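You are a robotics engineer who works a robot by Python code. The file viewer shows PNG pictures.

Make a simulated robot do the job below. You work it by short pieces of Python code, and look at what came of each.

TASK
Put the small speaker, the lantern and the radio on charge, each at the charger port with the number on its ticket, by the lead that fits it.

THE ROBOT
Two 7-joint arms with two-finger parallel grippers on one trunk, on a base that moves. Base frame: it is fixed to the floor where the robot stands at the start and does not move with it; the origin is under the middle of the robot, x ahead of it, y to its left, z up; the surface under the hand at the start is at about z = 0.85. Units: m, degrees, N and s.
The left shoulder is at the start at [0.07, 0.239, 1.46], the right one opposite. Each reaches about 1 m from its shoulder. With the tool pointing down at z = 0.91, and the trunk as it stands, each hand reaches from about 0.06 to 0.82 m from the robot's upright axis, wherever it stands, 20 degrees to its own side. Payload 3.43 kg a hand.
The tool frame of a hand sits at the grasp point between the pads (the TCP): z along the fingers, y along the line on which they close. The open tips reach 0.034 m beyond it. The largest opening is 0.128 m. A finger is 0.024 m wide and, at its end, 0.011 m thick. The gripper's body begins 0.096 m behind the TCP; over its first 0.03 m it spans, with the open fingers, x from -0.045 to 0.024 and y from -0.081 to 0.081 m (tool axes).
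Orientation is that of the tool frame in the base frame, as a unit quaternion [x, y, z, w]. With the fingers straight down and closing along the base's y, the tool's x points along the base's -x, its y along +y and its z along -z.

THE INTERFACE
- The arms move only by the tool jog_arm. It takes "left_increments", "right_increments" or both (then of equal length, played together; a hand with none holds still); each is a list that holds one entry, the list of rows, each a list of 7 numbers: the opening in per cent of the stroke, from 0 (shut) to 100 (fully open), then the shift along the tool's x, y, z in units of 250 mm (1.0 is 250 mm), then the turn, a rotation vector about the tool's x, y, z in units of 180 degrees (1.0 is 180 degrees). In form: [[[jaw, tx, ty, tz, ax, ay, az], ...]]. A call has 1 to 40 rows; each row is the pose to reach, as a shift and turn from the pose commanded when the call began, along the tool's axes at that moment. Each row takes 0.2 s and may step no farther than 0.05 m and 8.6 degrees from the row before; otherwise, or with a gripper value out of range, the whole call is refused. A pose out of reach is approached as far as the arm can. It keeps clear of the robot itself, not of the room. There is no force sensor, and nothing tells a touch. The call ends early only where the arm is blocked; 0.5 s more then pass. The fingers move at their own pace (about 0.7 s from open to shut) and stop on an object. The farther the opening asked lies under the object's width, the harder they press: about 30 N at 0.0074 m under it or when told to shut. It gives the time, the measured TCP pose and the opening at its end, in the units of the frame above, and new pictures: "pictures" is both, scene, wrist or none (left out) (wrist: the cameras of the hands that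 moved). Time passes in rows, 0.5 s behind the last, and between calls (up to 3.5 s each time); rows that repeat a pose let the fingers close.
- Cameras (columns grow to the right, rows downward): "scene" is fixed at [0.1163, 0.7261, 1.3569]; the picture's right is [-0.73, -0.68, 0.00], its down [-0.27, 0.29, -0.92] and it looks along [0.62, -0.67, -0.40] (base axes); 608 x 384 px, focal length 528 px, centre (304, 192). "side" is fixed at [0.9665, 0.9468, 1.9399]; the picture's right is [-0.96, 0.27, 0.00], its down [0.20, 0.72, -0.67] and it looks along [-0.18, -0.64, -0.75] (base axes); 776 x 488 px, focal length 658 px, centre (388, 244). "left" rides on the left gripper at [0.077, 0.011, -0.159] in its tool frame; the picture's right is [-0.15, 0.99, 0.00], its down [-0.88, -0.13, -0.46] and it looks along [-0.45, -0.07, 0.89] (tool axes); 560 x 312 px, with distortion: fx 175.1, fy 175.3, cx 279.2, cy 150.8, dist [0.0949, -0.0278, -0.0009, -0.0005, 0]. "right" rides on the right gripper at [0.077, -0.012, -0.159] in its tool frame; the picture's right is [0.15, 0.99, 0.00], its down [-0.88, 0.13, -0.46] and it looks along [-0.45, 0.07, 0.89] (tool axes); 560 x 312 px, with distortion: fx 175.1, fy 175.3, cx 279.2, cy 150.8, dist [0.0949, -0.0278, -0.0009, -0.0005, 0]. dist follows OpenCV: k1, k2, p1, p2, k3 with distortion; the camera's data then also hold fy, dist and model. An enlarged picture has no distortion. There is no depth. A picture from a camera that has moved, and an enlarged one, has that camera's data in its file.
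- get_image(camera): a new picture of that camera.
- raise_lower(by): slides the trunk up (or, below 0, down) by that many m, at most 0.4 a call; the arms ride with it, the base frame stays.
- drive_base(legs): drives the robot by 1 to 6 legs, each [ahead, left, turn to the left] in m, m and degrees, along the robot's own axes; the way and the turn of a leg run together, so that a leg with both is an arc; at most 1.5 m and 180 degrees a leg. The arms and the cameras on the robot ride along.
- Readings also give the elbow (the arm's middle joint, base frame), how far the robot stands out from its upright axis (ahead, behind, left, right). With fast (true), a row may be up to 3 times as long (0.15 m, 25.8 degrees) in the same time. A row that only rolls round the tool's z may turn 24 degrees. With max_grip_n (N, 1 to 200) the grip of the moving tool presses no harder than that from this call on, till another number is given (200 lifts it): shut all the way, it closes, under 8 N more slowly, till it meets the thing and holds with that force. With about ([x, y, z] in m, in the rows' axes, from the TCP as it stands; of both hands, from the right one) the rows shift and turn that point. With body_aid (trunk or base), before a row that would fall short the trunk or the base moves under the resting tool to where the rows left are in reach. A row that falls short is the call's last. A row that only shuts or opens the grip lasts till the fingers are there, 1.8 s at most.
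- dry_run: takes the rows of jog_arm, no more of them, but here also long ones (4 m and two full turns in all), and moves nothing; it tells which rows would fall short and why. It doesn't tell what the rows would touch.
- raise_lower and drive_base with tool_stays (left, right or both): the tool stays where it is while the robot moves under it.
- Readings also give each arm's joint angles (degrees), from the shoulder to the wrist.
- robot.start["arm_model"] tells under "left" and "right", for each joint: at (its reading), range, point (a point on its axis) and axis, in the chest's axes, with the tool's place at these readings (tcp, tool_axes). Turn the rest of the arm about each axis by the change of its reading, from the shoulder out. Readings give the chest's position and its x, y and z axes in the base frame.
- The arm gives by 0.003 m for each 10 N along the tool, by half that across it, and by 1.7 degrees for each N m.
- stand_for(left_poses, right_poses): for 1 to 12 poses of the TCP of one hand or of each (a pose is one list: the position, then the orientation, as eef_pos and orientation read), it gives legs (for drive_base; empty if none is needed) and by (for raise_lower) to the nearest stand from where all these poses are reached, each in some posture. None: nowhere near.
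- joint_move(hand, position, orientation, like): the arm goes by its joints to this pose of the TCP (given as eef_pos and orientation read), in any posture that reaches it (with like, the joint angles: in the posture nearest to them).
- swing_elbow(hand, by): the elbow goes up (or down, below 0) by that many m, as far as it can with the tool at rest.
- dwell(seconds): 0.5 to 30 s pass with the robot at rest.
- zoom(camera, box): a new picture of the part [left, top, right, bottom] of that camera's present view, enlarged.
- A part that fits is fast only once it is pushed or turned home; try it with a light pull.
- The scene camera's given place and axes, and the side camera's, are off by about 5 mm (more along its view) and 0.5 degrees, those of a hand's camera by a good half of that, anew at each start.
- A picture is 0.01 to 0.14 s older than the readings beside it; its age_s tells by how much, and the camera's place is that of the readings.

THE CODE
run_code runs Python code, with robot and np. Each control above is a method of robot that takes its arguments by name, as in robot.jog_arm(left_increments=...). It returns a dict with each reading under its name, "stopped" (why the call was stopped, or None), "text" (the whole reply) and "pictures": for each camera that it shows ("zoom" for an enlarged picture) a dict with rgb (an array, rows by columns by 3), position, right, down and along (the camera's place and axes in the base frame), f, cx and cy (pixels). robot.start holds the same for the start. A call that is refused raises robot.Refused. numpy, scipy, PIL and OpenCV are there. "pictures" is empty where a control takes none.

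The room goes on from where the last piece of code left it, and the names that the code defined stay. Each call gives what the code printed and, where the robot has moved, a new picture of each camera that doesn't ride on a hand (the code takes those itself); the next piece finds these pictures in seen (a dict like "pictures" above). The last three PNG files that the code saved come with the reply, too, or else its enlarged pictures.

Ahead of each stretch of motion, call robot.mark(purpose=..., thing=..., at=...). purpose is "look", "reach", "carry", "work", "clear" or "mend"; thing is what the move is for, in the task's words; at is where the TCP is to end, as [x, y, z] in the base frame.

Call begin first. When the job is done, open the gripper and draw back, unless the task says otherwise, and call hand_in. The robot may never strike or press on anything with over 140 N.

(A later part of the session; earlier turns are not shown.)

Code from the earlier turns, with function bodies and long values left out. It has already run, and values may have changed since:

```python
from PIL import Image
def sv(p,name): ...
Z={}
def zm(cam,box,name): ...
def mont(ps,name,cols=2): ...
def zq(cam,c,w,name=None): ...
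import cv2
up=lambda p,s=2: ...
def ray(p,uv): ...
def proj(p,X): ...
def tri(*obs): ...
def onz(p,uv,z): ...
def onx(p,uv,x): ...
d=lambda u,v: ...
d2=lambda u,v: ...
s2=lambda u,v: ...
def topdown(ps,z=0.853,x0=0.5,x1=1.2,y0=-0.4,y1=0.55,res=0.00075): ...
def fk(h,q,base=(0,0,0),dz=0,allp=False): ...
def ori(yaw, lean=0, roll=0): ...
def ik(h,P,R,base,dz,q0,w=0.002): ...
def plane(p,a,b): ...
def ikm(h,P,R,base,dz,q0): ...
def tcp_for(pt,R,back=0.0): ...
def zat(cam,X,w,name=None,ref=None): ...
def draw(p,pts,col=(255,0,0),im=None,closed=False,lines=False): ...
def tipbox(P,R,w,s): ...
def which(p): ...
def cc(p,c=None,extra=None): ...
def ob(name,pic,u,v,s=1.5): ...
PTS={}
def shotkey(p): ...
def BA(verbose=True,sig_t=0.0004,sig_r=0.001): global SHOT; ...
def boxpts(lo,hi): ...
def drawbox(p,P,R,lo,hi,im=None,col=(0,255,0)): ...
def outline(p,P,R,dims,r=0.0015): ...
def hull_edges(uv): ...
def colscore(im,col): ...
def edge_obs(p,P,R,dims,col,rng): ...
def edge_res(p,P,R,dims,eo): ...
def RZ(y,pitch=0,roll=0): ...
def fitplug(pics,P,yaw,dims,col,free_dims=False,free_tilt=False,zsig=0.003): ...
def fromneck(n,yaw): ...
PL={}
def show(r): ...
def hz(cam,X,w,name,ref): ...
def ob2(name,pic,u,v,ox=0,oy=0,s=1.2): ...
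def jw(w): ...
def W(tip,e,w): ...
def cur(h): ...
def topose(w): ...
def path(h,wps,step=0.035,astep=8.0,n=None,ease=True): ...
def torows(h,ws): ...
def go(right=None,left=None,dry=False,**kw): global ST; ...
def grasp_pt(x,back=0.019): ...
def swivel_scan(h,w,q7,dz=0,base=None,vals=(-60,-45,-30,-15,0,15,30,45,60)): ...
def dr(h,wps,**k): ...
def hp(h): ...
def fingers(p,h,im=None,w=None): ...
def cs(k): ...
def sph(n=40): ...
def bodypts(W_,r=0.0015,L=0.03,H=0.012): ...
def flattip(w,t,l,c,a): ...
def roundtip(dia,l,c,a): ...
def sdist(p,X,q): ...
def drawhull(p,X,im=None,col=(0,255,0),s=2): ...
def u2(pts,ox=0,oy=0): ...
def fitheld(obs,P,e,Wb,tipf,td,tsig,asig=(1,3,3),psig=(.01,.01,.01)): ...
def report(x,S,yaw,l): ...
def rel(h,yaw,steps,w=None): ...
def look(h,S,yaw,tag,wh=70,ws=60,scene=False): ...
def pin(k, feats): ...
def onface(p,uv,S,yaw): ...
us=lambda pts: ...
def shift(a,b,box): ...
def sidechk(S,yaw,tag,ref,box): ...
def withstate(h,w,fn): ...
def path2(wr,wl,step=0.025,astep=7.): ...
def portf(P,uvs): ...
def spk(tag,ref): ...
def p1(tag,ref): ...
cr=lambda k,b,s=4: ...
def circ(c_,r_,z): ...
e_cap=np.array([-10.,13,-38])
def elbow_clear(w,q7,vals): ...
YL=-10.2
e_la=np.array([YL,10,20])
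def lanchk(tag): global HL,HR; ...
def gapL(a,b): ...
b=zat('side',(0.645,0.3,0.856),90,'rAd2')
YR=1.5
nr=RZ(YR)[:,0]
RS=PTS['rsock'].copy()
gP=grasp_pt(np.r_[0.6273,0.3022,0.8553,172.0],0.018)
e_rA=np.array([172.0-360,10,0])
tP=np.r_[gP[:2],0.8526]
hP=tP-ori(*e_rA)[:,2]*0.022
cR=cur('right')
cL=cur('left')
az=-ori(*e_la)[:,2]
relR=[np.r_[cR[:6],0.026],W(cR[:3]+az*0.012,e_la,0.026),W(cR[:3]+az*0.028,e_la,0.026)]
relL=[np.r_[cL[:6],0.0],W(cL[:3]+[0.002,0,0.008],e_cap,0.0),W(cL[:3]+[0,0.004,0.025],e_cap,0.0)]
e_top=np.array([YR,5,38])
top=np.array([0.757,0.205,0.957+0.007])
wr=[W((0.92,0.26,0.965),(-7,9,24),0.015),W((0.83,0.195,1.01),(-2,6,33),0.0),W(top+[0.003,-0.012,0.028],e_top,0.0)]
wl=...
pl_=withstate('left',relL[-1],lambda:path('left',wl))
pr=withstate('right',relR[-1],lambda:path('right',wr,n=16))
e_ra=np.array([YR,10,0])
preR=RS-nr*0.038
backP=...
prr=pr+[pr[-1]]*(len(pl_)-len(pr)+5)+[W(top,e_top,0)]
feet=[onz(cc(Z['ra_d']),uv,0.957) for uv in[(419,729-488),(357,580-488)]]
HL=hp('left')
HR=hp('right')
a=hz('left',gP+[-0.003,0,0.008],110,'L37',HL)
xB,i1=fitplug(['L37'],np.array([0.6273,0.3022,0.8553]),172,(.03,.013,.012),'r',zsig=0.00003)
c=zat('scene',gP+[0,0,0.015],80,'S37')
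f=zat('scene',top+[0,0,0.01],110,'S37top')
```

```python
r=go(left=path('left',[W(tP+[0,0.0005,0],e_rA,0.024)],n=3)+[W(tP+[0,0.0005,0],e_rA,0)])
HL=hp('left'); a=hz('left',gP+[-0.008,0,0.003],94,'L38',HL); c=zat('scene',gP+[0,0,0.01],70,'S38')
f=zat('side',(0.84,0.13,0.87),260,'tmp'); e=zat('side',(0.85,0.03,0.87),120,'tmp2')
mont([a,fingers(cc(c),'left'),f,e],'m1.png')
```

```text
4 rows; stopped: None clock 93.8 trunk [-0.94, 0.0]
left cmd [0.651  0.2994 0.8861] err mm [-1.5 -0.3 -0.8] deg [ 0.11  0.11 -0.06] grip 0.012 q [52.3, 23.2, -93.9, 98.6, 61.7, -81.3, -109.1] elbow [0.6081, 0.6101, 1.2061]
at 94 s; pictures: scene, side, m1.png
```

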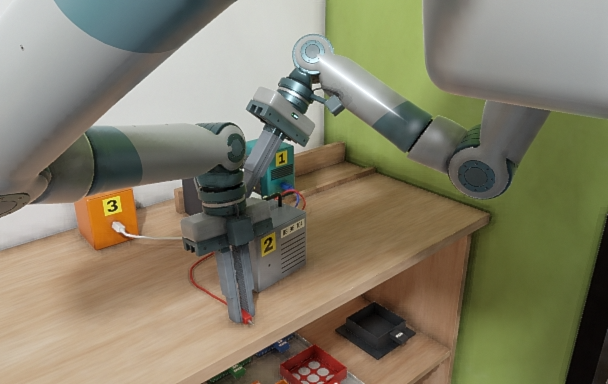

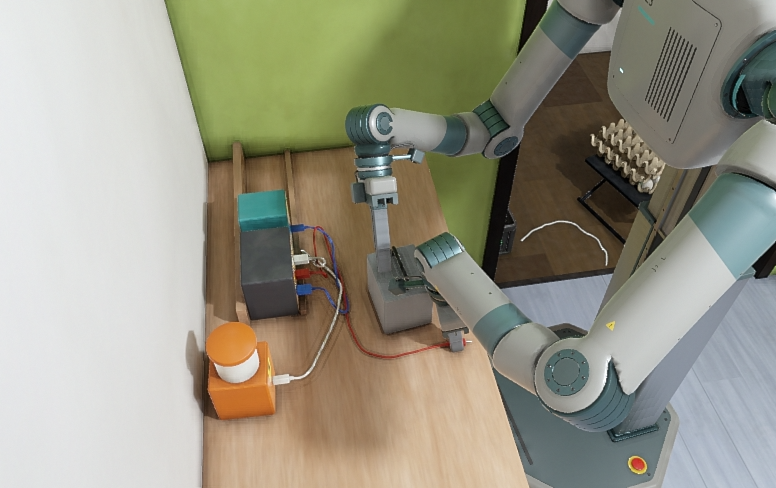

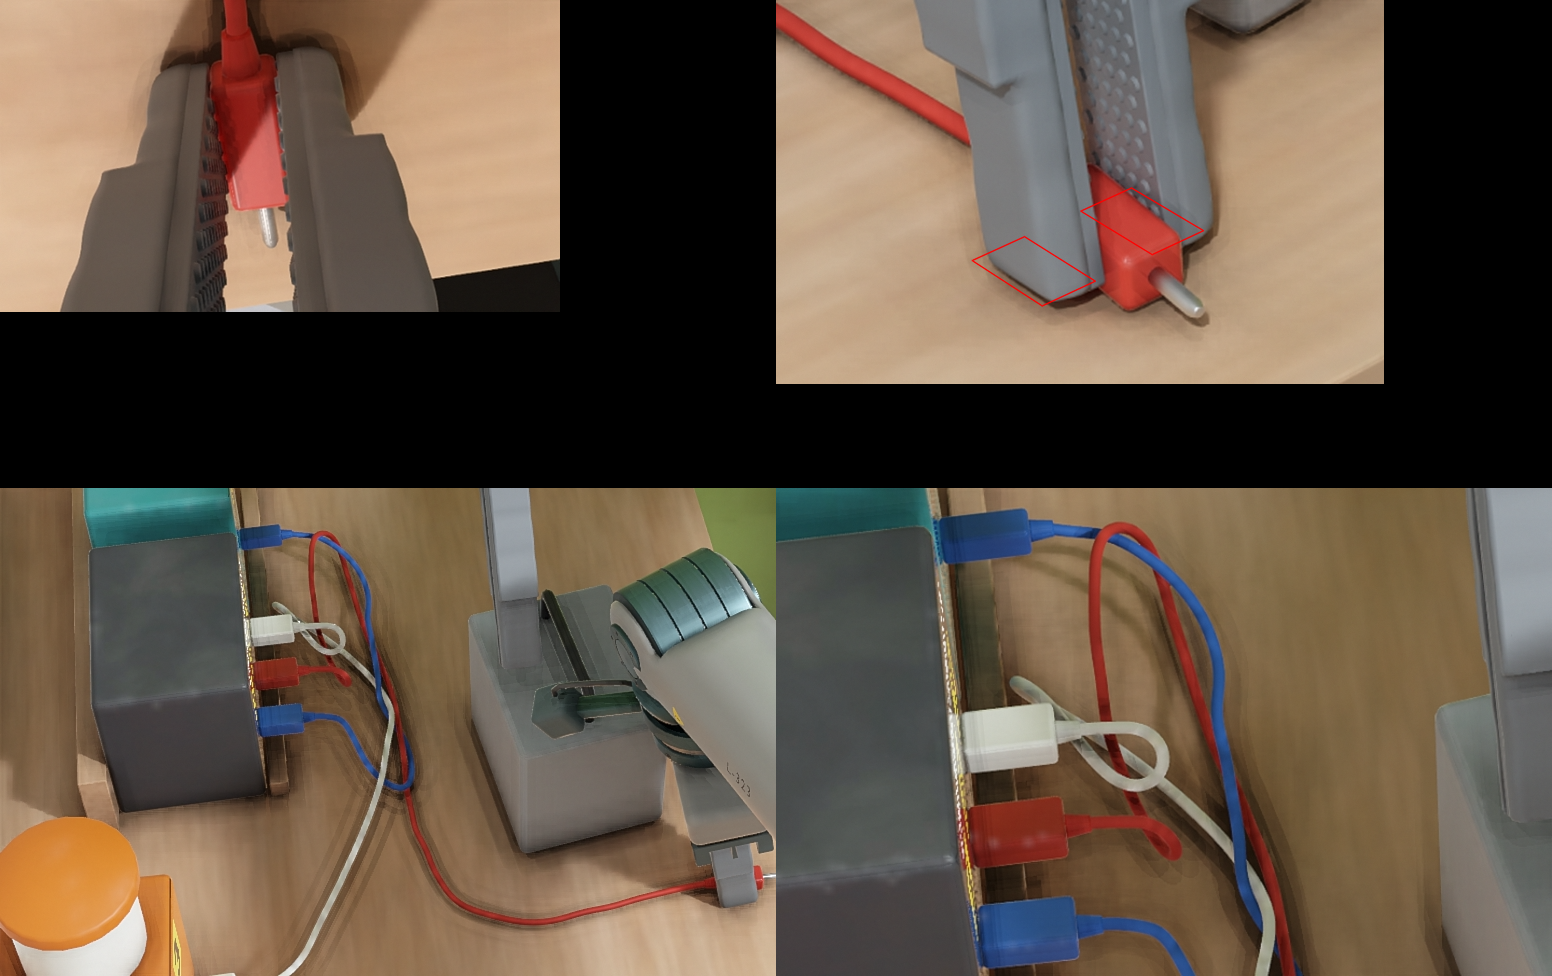

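```python
preR=RS-nr*0.0375; preR[2]=0.8921
wl=[W(tP+[0,-0.002,0.02],(-183,10,0),0),W((0.636,0.282,0.887),(-135,10,0),0),W((0.626,0.25,0.892),(-75,10,0),0),W((0.626,0.219,0.892),(-22,10,0),0),W(preR,e_ra,0)]
pl_=path('left',wl)
pr=[cur('right')]*(len(pl_)-6)+path('right',[W(top+[0,0,0.002],e_top,0)],n=6)
r=go(left=pl_,right=pr,dry=True)
def radchk(tag):
    global HR,HL
    HR=hp('right'); HL=hp('left')
    a=hz('left',RS-nr*0.006+[0,0,0.003],60,'H'+tag,HL); b=hz('right',RS-nr*0.008+[0,0,0.004],64,'R'+tag,HR); c=zat('scene',RS-nr*0.012+[0,0,0.008],64,'S'+tag)
    Image.fromarray(np.vstack([up(a),up(b),up(c)[60:684,:1120]])).save('m1.png')
if 'every row' in r['text']:
    robot.mark(purpose='carry',thing='red lead, plug to the radio',at=list(topose(W(RS-nr*0.018,e_ra,0))[0]))
    r=go(left=pl_,right=pr)
    radchk('39')
    a=hz('right',(0.674,0.17,0.925),170,'R39w',HR); b=hz('left',(0.674,0.17,0.925),170,'L39w',HL); mont([up(a),up(b)],'m2.png',1)
```

```text
25 rows: every row is in reach
25 rows; stopped: None clock 99.5 trunk [-0.94, 0.0]
right cmd [0.7546 0.1841 0.9927] err mm [-1.5 -2.1  0.8] deg [ 0.02  0.04 -0.13] grip 0.0002 q [15.5, 7.9, -15.6, 104.1, 47.0, -96.3, 29.7] elbow [0.4337, -0.0607, 1.0618]
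left cmd [0.6298 0.2094 0.9256] err mm [ 0.4 -0.9 -0.6] deg [ 0.1 -0.1  0. ] grip 0.012 q [17.7, 6.8, -58.0, 110.1, 10.2, -108.2, 62.2] elbow [0.4354, 0.4937, 1.0552]
at 99 s; pictures: scene, side, m1.png, m2.png
```

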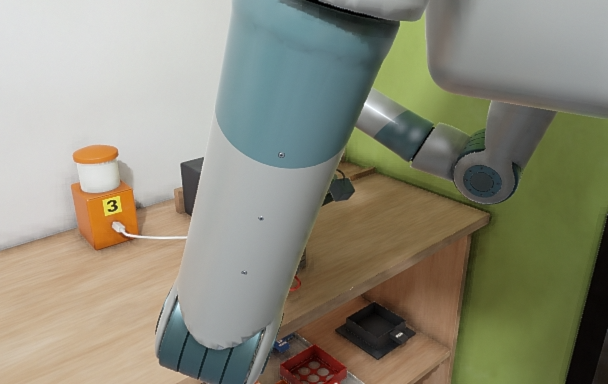

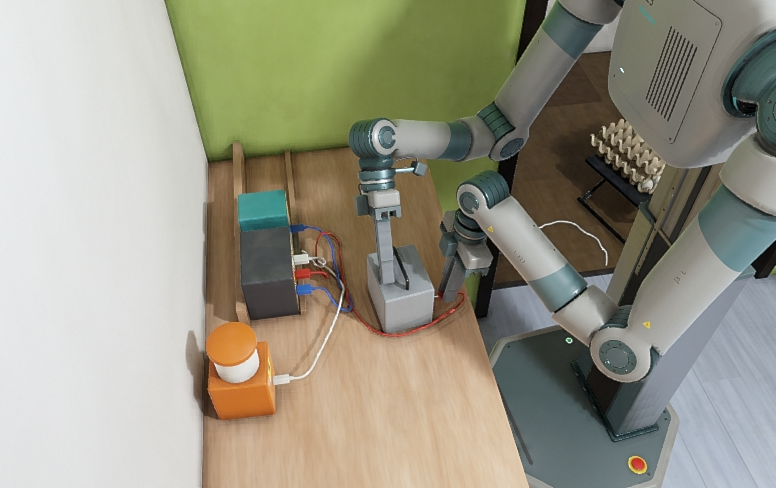

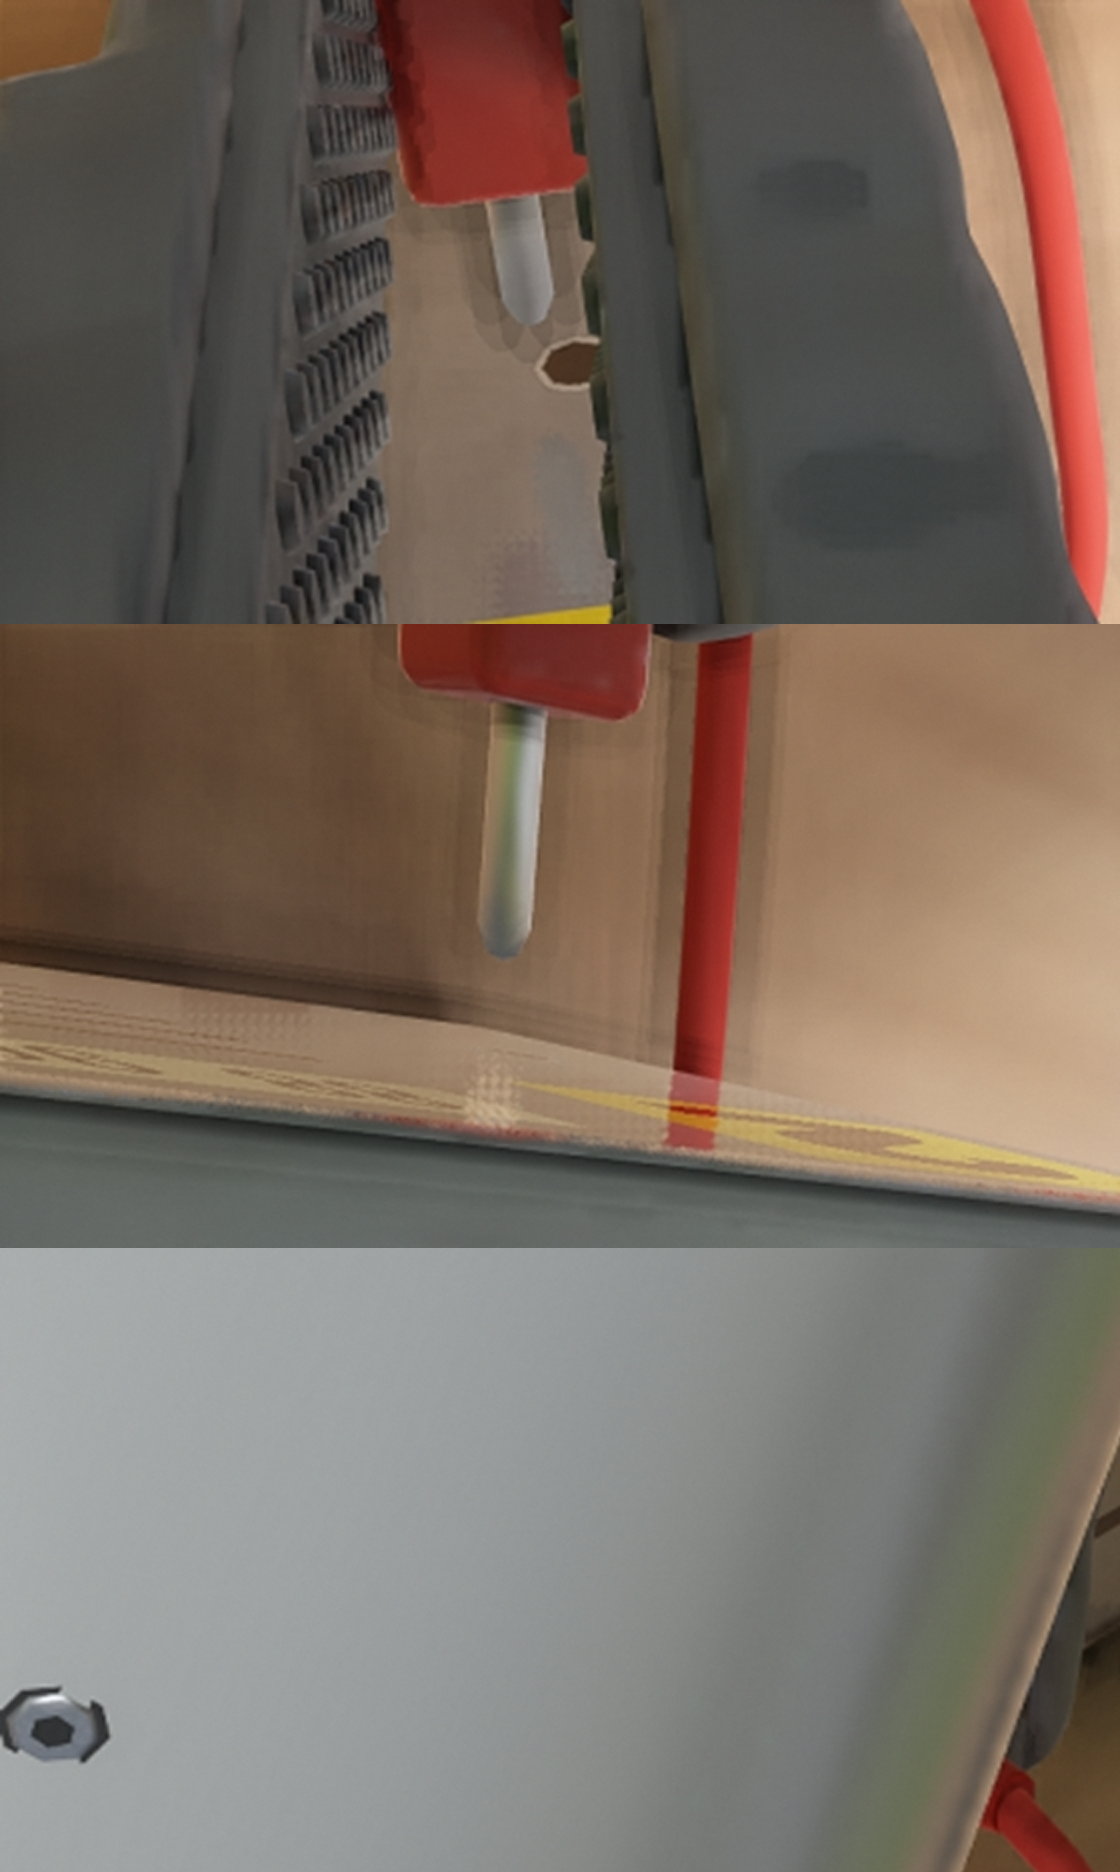

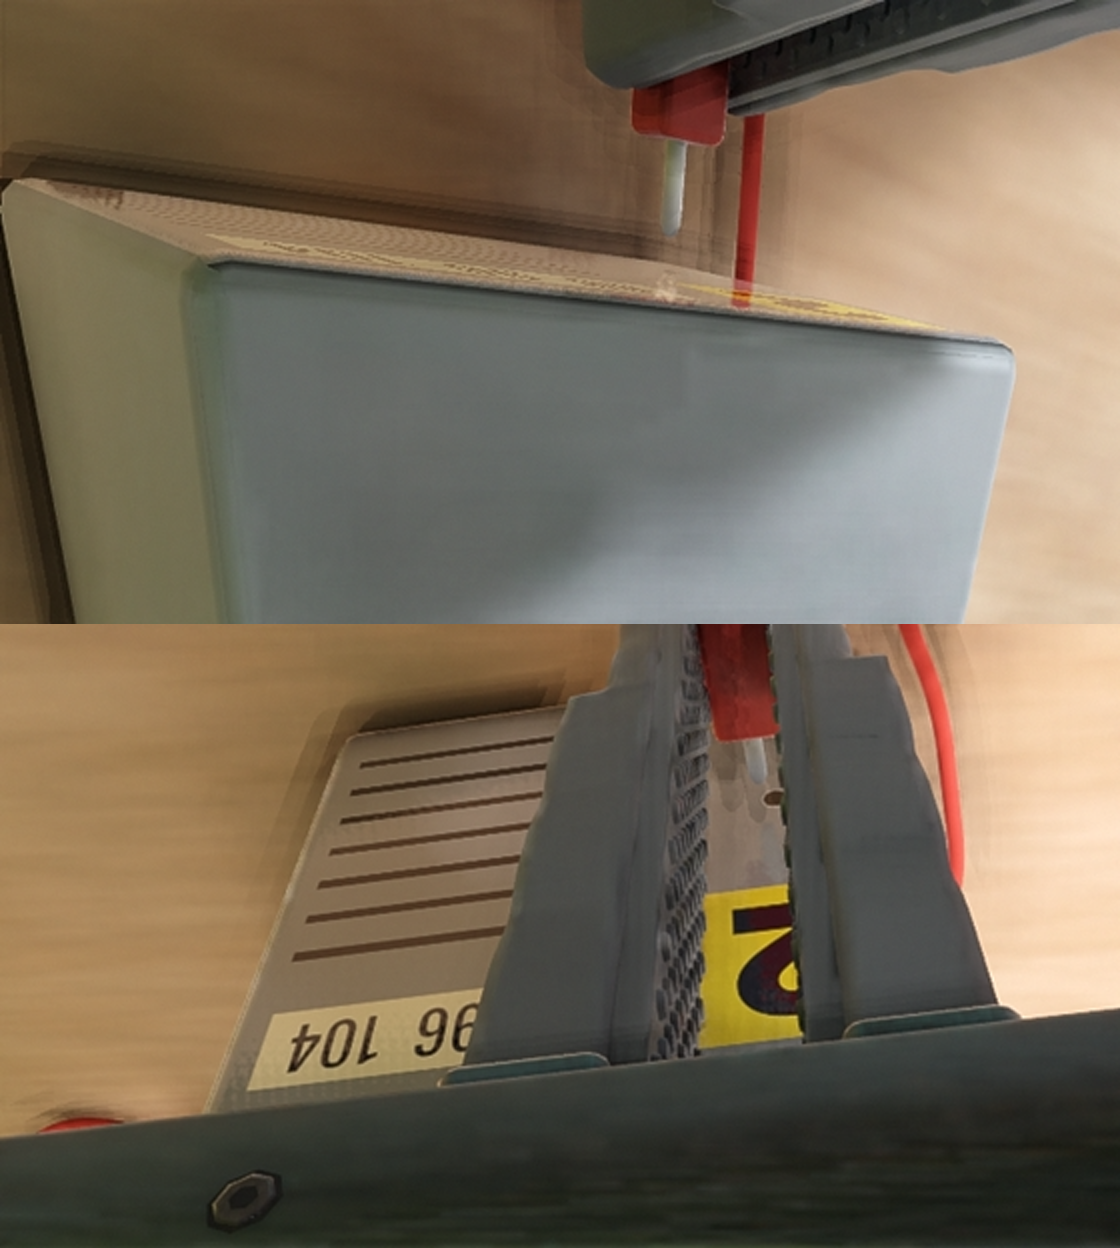

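```python
b=hz('right',RS+[0,0,0.006],50,'R39b',HR); c=zat('side',RS-nr*0.012,50,'D39')
def enh(im):
    f=np.asarray(im).astype(float); m=f.mean((0,1)); return np.clip((f-m)*2.2+128,0,255).astype(np.uint8)
Image.fromarray(np.vstack([enh(up(b)),cv2.resize(c['rgb'],None,fx=1.44,fy=1.44,interpolation=cv2.INTER_CUBIC)[:,:1117].astype(np.uint8)[:, :1117] if False else np.pad(cv2.resize(c['rgb'],None,fx=1.44,fy=1.44,interpolation=cv2.INTER_CUBIC),((0,0),(0,3),(0,0)))]).astype(np.uint8)).save('m1.png')
for n,a,b_ in [('rdBR',None,(271,1013)),('rg1',(979,176),(292,957)),('rg7',(980,541),(360,766)),('rg4',(979,361),(329,853))]:
    if a: ob2(n,'S_ra2',*a)
    ob2(n,'L39w',*b_,oy=624)
ob2('rsock','H39',576,363.5); ob2('rBR','R39',512,1083,oy=624,s=2.5)
BA(sig_t=0.0012,sig_r=0.002)
for k in('rsock','rdBR','rg1','rg4','rg7','rBR'): print(k,PTS[k])
for k in('rdBR','rg1','rg4','rg7'):
    dl=PTS['rsock']-PTS[k]; print(np.degrees(np.arctan2(-dl[0],dl[1])))
print('top edge',[onz(cc(Z['R39w']),u2(uv),0.955) for uv in[(215,265),(1003,345)]])
```

```text
scene [-0.7 -0.6 -3.3] [-0.1  -0.04 -0.05]
side [-0.1  0.7  1.6] [ 0.06  0.08 -0.15]
left [-3.1 -1.   2. ] [-0.03  0.07  0.04]
right [ 0.5  1.1 -0.3] [-0.17 -0.02  0.07]
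rms 0.4583779236937939 bad [('T1TL', 'L1ch', array([-4.9,  1.5]))]
rsock [0.6733 0.2105 0.8944]
rdBR [0.6759 0.1213 0.9332]
rg1 [0.6758 0.1214 0.9205]
rg4 [0.6763 0.121  0.8926]
rg7 [0.6761 0.121  0.8651]
rBR [0.6735 0.195  0.9181]
1.6829367777328432
1.6431237606071385
1.9091400024879972
1.79939552741174
top edge [array([0.6767, 0.1163, 0.955 ]), array([0.673 , 0.2337, 0.955 ])]
at 99 s; pictures: m1.png
```

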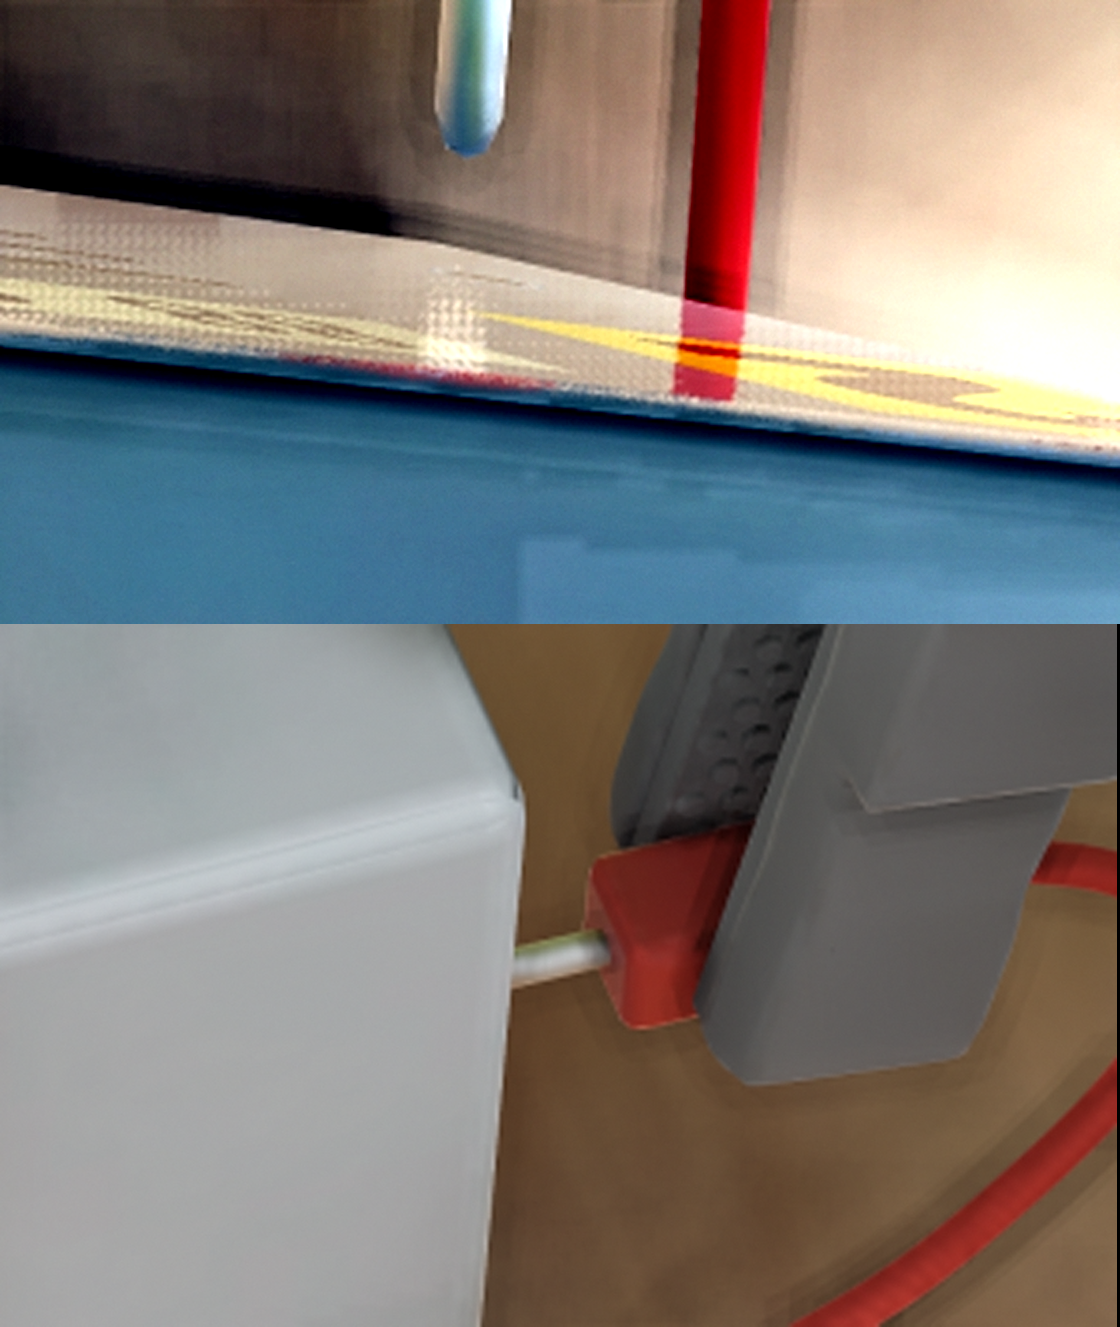

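```python
RS=PTS['rsock'].copy(); YRr=1.75
Hl=pin('H39',[(RS,u2((582,363.5)))])
Hr_=pin('R39b',[(RS,u2((491,279.5))),(PTS['rBR'],u2((478,314)))]); Hr=cs('R39'); D=cc(Z['D39'])
obs=[(Hl,'t',u2([(487,210),(499,290),(541,203),(553,285),(535,324)])),(Hl,'b',u2([(435,205),(565,190),(399,160),(407,185)])),
(Hr,'t',u2([(491,715),(479,915),(546,718),(532,920),(503,958)],oy=624)),(Hr,'b',u2([(400,640),(401,665),(430,692),(520,703),(600,717),(649,660)],oy=624)),
(D,'t',us([(520,950),(595,930),(520,987),(600,968)])),(D,'b',us([(620,852),(730,828),(588,890),(612,990),(650,1028),(690,1018)]))]
TJ=(.0035,.0135,.002,.0008)
x,pt=fitheld(obs[:4],RS-nr*0.019,(YR,0,0),0.013,roundtip,TJ,(.0003,.001,.0007,.0005),asig=(1,1.5,3)); report(x,RS,YRr,x[7])
x,pt=fitheld(obs,RS-nr*0.019,(YR,0,0),0.013,roundtip,TJ,(.0003,.001,.0007,.0005),asig=(1,1.5,3)); report(x,RS,YRr,x[7])
```

```text
pin [-0.4 -0.5 -0.3 -0.3  0.5 -0.3] res [-0. -0.]
pin [-0.8  0.2 -0.2  0.1 -4.  -2.6] res [-0.4  2.2  0.3 -2. ]
front [0.6536 0.2074 0.8954] ypr [ 1.  -0.4  0.2] tip [ 3.53 14.02  2.    0.76] sd mm [0.08 0.07 0.12] sd deg [0.4 0.7 1.3]
res mm [ 0.04  0.12 -0.   -0.04  0.01 -0.    0.08 -0.03 -0.25  0.08 -0.05 -0.12 -0.01  0.01 -0.23 -0.19  0.32 -0.2  -0.06 -0.3 ]
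tip rel socket (along,left,up) mm [-5.78 -2.74  1.08] front [-19.79  -2.55   0.99]
front [0.6538 0.2075 0.8951] ypr [ 1.  -0.5  0.7] tip [ 3.47 13.86  2.    0.54] sd mm [0.08 0.05 0.08] sd deg [0.4 0.6 1.3]
res mm [ 0.2   0.29 -0.09 -0.13  0.04  0.07  0.11  0.07 -0.15  0.05 -0.07 -0.02  0.08 -0.02 -0.28 -0.33  0.07 -0.44 -0.28 -0.2  -0.31 -0.09  0.04  0.02
 -0.33 -0.47  0.5   0.22 -0.25 -0.3 ]
tip rel socket (along,left,up) mm [-5.75 -2.62  0.79] front [-19.6   -2.44   0.68]
at 99 s; pictures: none, as the robot has not moved
```

```python
robot.mark(purpose='work',thing='red lead, plug into the radio (right hand steadies it)',at=list(topose(W(RS-nr*0.018,e_ra,0))[0]))
Zr=zat('side',(0.72,0.2,0.93),110,'D_rad0')
def radchk(tag):
    global HR,HL
    HR=hp('right'); HL=hp('left')
    a=hz('left',RS-nr*0.004+[0,0,0.003],60,'H'+tag,HL); b=hz('right',RS-nr*0.005+[0,0,0.004],56,'R'+tag,HR); c=zat('side',RS-nr*0.012,50,'D'+tag)
    Image.fromarray(np.vstack([up(a),up(b),np.pad(cv2.resize(c['rgb'],None,fx=1.44,fy=1.44,interpolation=cv2.INTER_CUBIC),((0,0),(0,3),(0,0)))[100:560]]).astype(np.uint8)).save('m1.png')
    print('radio corner moved mm',(shift(Z['D39'],c,(250,60,372,200))[0]*0.13).round(2))
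r=go(left=rel('left',YRr,[(1,1.4,-0.4),(2.2,2.3,-0.7),(3.3,2.3,-0.7)]),right=rel('right',YRr,[(0,0.5,-3),(0,1,-6),(0,1,-9)]))
radchk('40')
```

```text
3 rows; stopped: None clock 101.2 trunk [-0.94, 0.0]
right cmd [0.7546 0.1851 0.9837] err mm [-1.4 -3.4  9.3] deg [ 0.53  0.29 -0.14] grip 0.0002 q [15.7, 7.9, -15.5, 103.3, 47.5, -96.0, 29.3] elbow [0.4356, -0.0584, 1.0601]
left cmd [0.633  0.2118 0.9249] err mm [ 0.3 -0.7 -1.2] deg [-0.01 -0.21 -0.01] grip 0.012 q [17.9, 7.2, -57.5, 109.7, 10.7, -107.6, 61.7] elbow [0.4366, 0.4957, 1.0603]
radio corner moved mm [-0.    0.08]
at 101 s; pictures: scene, side, m1.png
```

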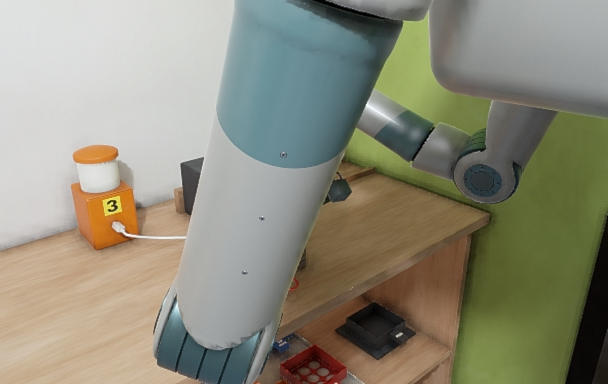

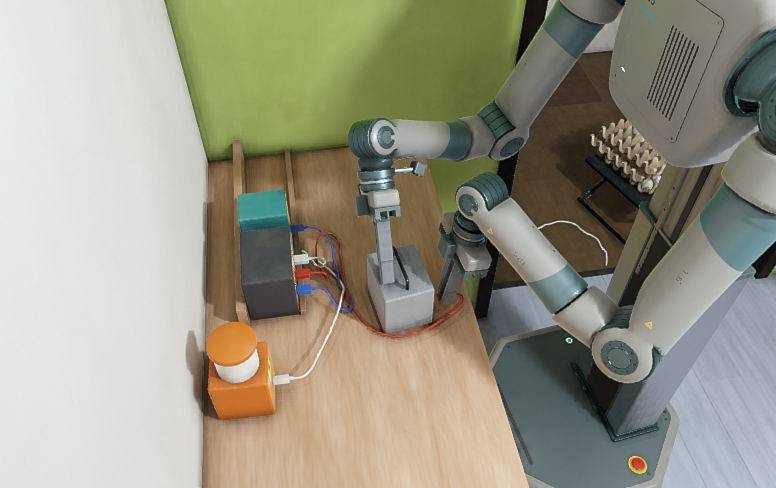

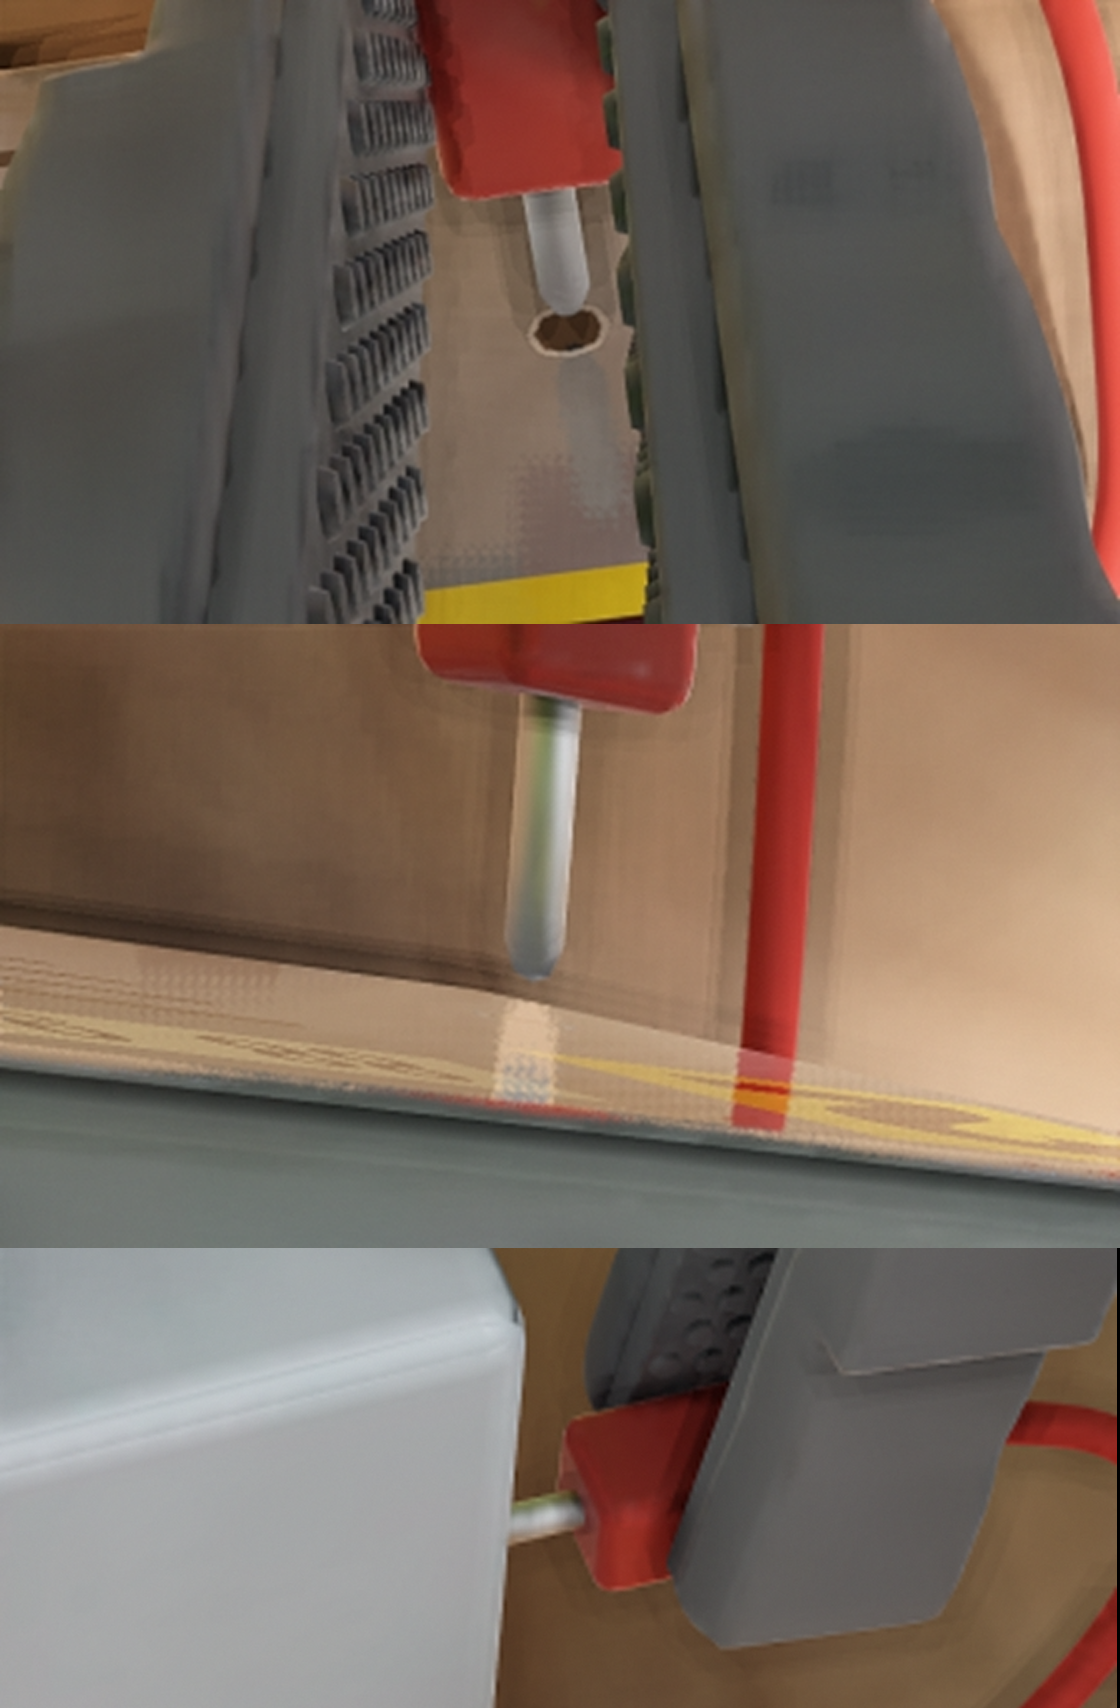

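```python
Hl=pin('H40',[(RS,u2((568,332)))])
b=hz('right',RS+[0,0,0.006],50,'R40b',HR)
sh,s=shift(Z['R39b'],b,(260,150,560,235)); print(sh,s)
pin('R40b',[(RS,u2((491,279.5))+sh),(PTS['rBR'],u2((478,314))+sh)]); Hr=cs('R40'); print(proj(Hr,RS)*2+[.5,624.5])
D=cc(Z['D40']); sd,s=shift(Z['D39'],Z['D40'],(400,150,490,290)); print(sd,s)
dl=np.array([37,-7])
obs=[(Hl,'t',u2(np.array([(487,210),(499,290),(541,203),(553,285),(535,324)])+dl)),(Hl,'b',u2(np.array([(435,205),(565,190),(399,160),(407,185)])+dl)),
(Hr,'t',u2([(520,710),(505,935),(582,712),(566,940),(533,979)],oy=624)),(Hr,'b',u2([(417,632),(419,655),(450,682),(550,697),(640,711),(696,650)],oy=624)),
(D,'t',us([(520,950),(595,930),(520,987),(600,968)])+sd),(D,'b',us([(620,852),(730,828),(588,890),(612,990),(650,1028),(690,1018)])+sd)]
x,pt=fitheld(obs[:4],RS-nr*0.016,(YR,0,0),0.013,roundtip,TJ,(.0003,.001,.0007,.0005),asig=(1,1.5,3)); report(x,RS,YRr,x[7])
x,pt=fitheld(obs,RS-nr*0.016,(YR,0,0),0.013,roundtip,TJ,(.0003,.001,.0007,.0005),asig=(1,1.5,3)); report(x,RS,YRr,x[7])
```

```text
pin [-0.2 -0.2 -0.1 -0.1  0.2 -0.1] res [-0. -0.]
[0.     4.3674] 0.9
pin [-1.4  0.5 -0.1 -1.4 -4.8 -3.1] res [-1.3  2.7  1.1 -2.4]
[ 514.5751 1021.241 ]
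[-17.8199  25.8753] 0.99
front [0.6569 0.2107 0.8948] ypr [ 0.3 -2.1  2.7] tip [ 3.59 14.06  2.06  1.32] sd mm [0.08 0.07 0.13] sd deg [0.5 0.8 1.5]
res mm [ 0.13  0.11 -0.07 -0.01 -0.07 -0.02 -0.26  0.11 -0.14 -0.08 -0.01 -0.01  0.05  0.06 -0.3  -0.23  0.29 -0.07  0.12 -0.2 ]
tip rel socket (along,left,up) mm [-2.37  0.33  0.98] front [-16.42   0.68   0.47]
front [0.657  0.2107 0.8947] ypr [ 1.  -1.8  2.3] tip [ 3.5  13.93  2.01  1.16] sd mm [0.07 0.06 0.08] sd deg [0.4 0.6 1.5]
res mm [ 0.22  0.29 -0.08 -0.1  -0.05 -0.15 -0.28  0.1  -0.13 -0.1  -0.    0.1   0.09  0.04 -0.4  -0.41  0.09 -0.19  0.01 -0.11 -0.33 -0.03  0.05 -0.07
 -0.23 -0.23  0.72  0.29 -0.4  -0.5 ]
tip rel socket (along,left,up) mm [-2.35  0.49  0.78] front [-16.27   0.68   0.34]
at 101 s; pictures: 399_zoom.png
```

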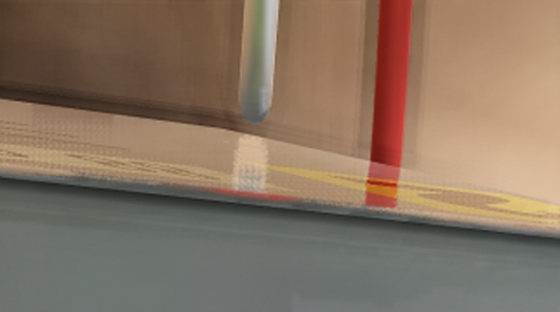

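```python
for box in[(400,165,520,225),(20,80,190,185)]: print(shift(Z['R39b'],b,box))
sh,s=shift(Z['R39b'],b,(400,165,520,225))
pin('R40b',[(RS,u2((491,279.5))+sh)]); Hr=cs('R40'); print(proj(Hr,RS)*2+[.5,624.5])
obs[2]=(Hr,)+obs[2][1:]; obs[3]=(Hr,)+obs[3][1:]
for o_ in (obs[:4],obs[:2]+obs[4:],obs):
    x,pt=fitheld(o_,RS-nr*0.016,(YR,0,0),0.013,roundtip,TJ,(.0002,.0005,.0004,.0002),asig=(.6,.6,2)); report(x,RS,YRr,x[7])
```

```text
(array([6.2737, 5.1068], dtype=float32), 0.98)
(array([-6.7508,  4.969 ], dtype=float32), 0.96)
pin [ 0.2 -0.5 -0.3 -0.6 -0.2 -0.1] res [-0.  0.]
[ 527.9824 1017.8237]
front [0.6573 0.2105 0.8939] ypr [ 1.2 -0.5  0.9] tip [ 3.6  14.02  2.02  0.71] sd mm [0.07 0.07 0.11] sd deg [0.4 0.5 1.2]
res mm [ 0.04  0.14  0.02 -0.03  0.08 -0.05 -0.03  0.03 -0.19  0.01 -0.01 -0.1  -0.   -0.01 -0.23 -0.22  0.21 -0.08 -0.03 -0.31]
tip rel socket (along,left,up) mm [-2.01  0.32 -0.33] front [-16.03   0.46  -0.45]
front [0.6573 0.2104 0.8942] ypr [ 1.5 -0.7 -1.9] tip [ 3.48 13.91  2.    0.75] sd mm [0.11 0.08 0.13] sd deg [0.4 0.6 1.3]
res mm [-0.04  0.1   0.2   0.11  0.05 -0.33 -0.03  0.05 -0.15 -0.15  0.03 -0.15 -0.13 -0.17 -0.36  0.33 -0.03 -0.35 -0.38]
tip rel socket (along,left,up) mm [-2.12  0.26 -0.03] front [-16.03   0.33  -0.2 ]
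front [0.6573 0.2104 0.8941] ypr [ 1.4 -0.6 -1. ] tip [ 3.5  13.99  1.98  0.77] sd mm [0.06 0.05 0.08] sd deg [0.3 0.4 1.2]
res mm [-0.04  0.08  0.19  0.11  0.03 -0.27 -0.06 -0.   -0.21  0.07  0.07 -0.05 -0.01  0.01 -0.29 -0.27  0.19 -0.08 -0.   -0.34 -0.13  0.05 -0.18 -0.17
 -0.16 -0.35  0.32 -0.03 -0.39 -0.42]
tip rel socket (along,left,up) mm [-2.04  0.24 -0.1 ] front [-16.02   0.33  -0.24]
at 101 s; pictures: none, as the robot has not moved
```

```python
r=go(left=rel('left',YRr,[(1,-0.2,0),(3,-0.2,0),(5,-0.2,0),(6.5,-0.2,0)]))
radchk('41')
import inspect
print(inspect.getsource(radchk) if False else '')
```

```text
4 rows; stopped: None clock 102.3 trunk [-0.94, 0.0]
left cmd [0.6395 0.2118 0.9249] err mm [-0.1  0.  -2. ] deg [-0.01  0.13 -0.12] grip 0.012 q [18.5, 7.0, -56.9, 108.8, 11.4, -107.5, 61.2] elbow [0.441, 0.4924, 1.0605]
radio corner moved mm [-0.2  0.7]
at 102 s; pictures: scene, side, m1.png
```

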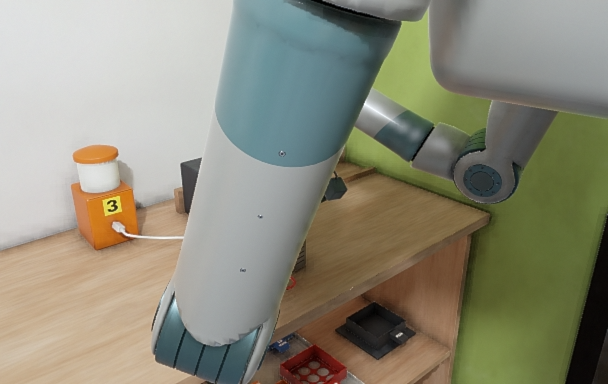

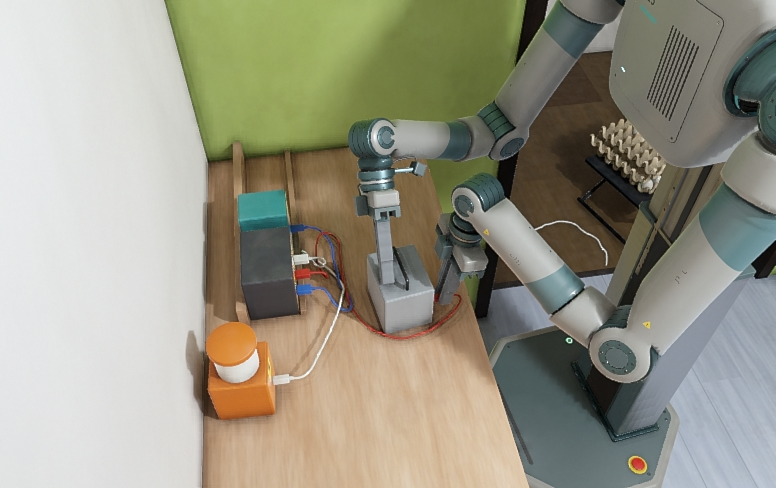

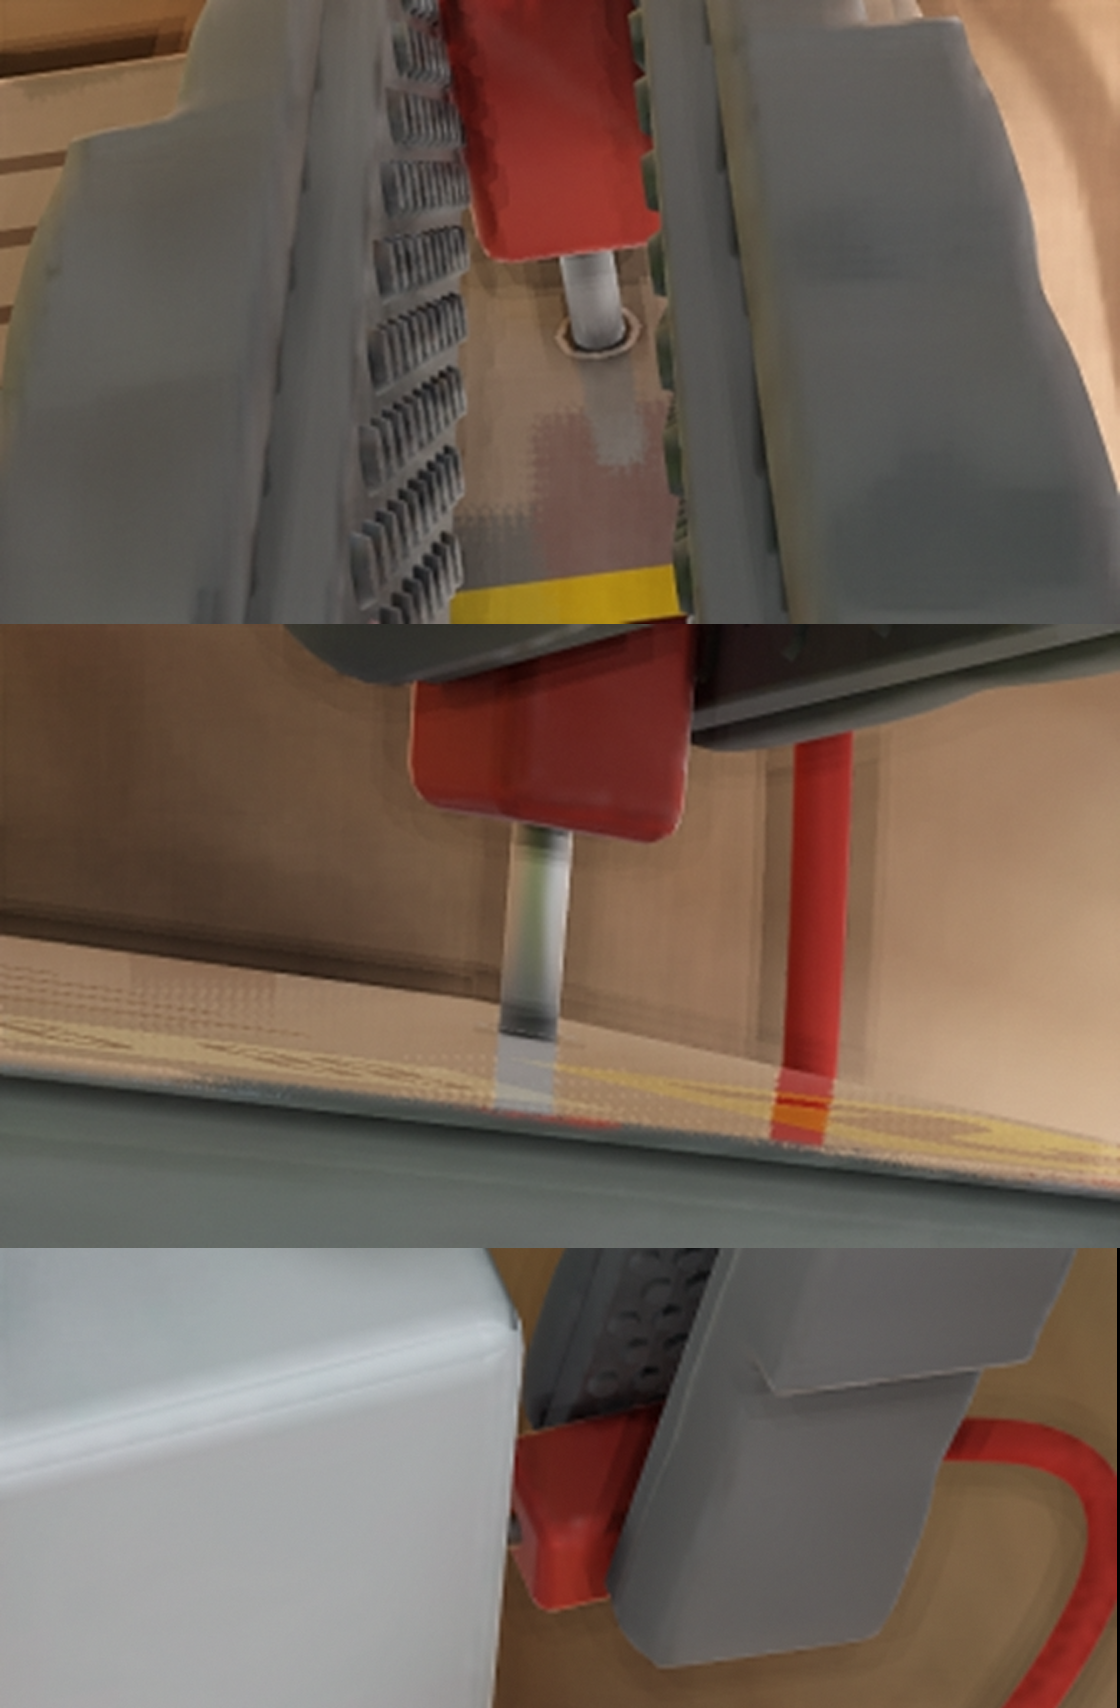

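```python
r=go(left=rel('left',YRr,[(2,0,0),(4,0,0),(6,0,0),(8,0,0),(10,0,0),(11.5,0,0),(12.5,0,0)]))
radchk('42')
```

```text
7 rows; stopped: None clock 104.0 trunk [-0.94, 0.0]
left cmd [0.652  0.2122 0.9249] err mm [-3.3  0.1 -0.1] deg [0.18 0.71 0.24] grip 0.012 q [19.3, 6.5, -56.1, 107.3, 12.3, -107.7, 60.6] elbow [0.4481, 0.4927, 1.0622]
radio corner moved mm [-1.69  1.82]
at 104 s; pictures: scene, side, m1.png
```

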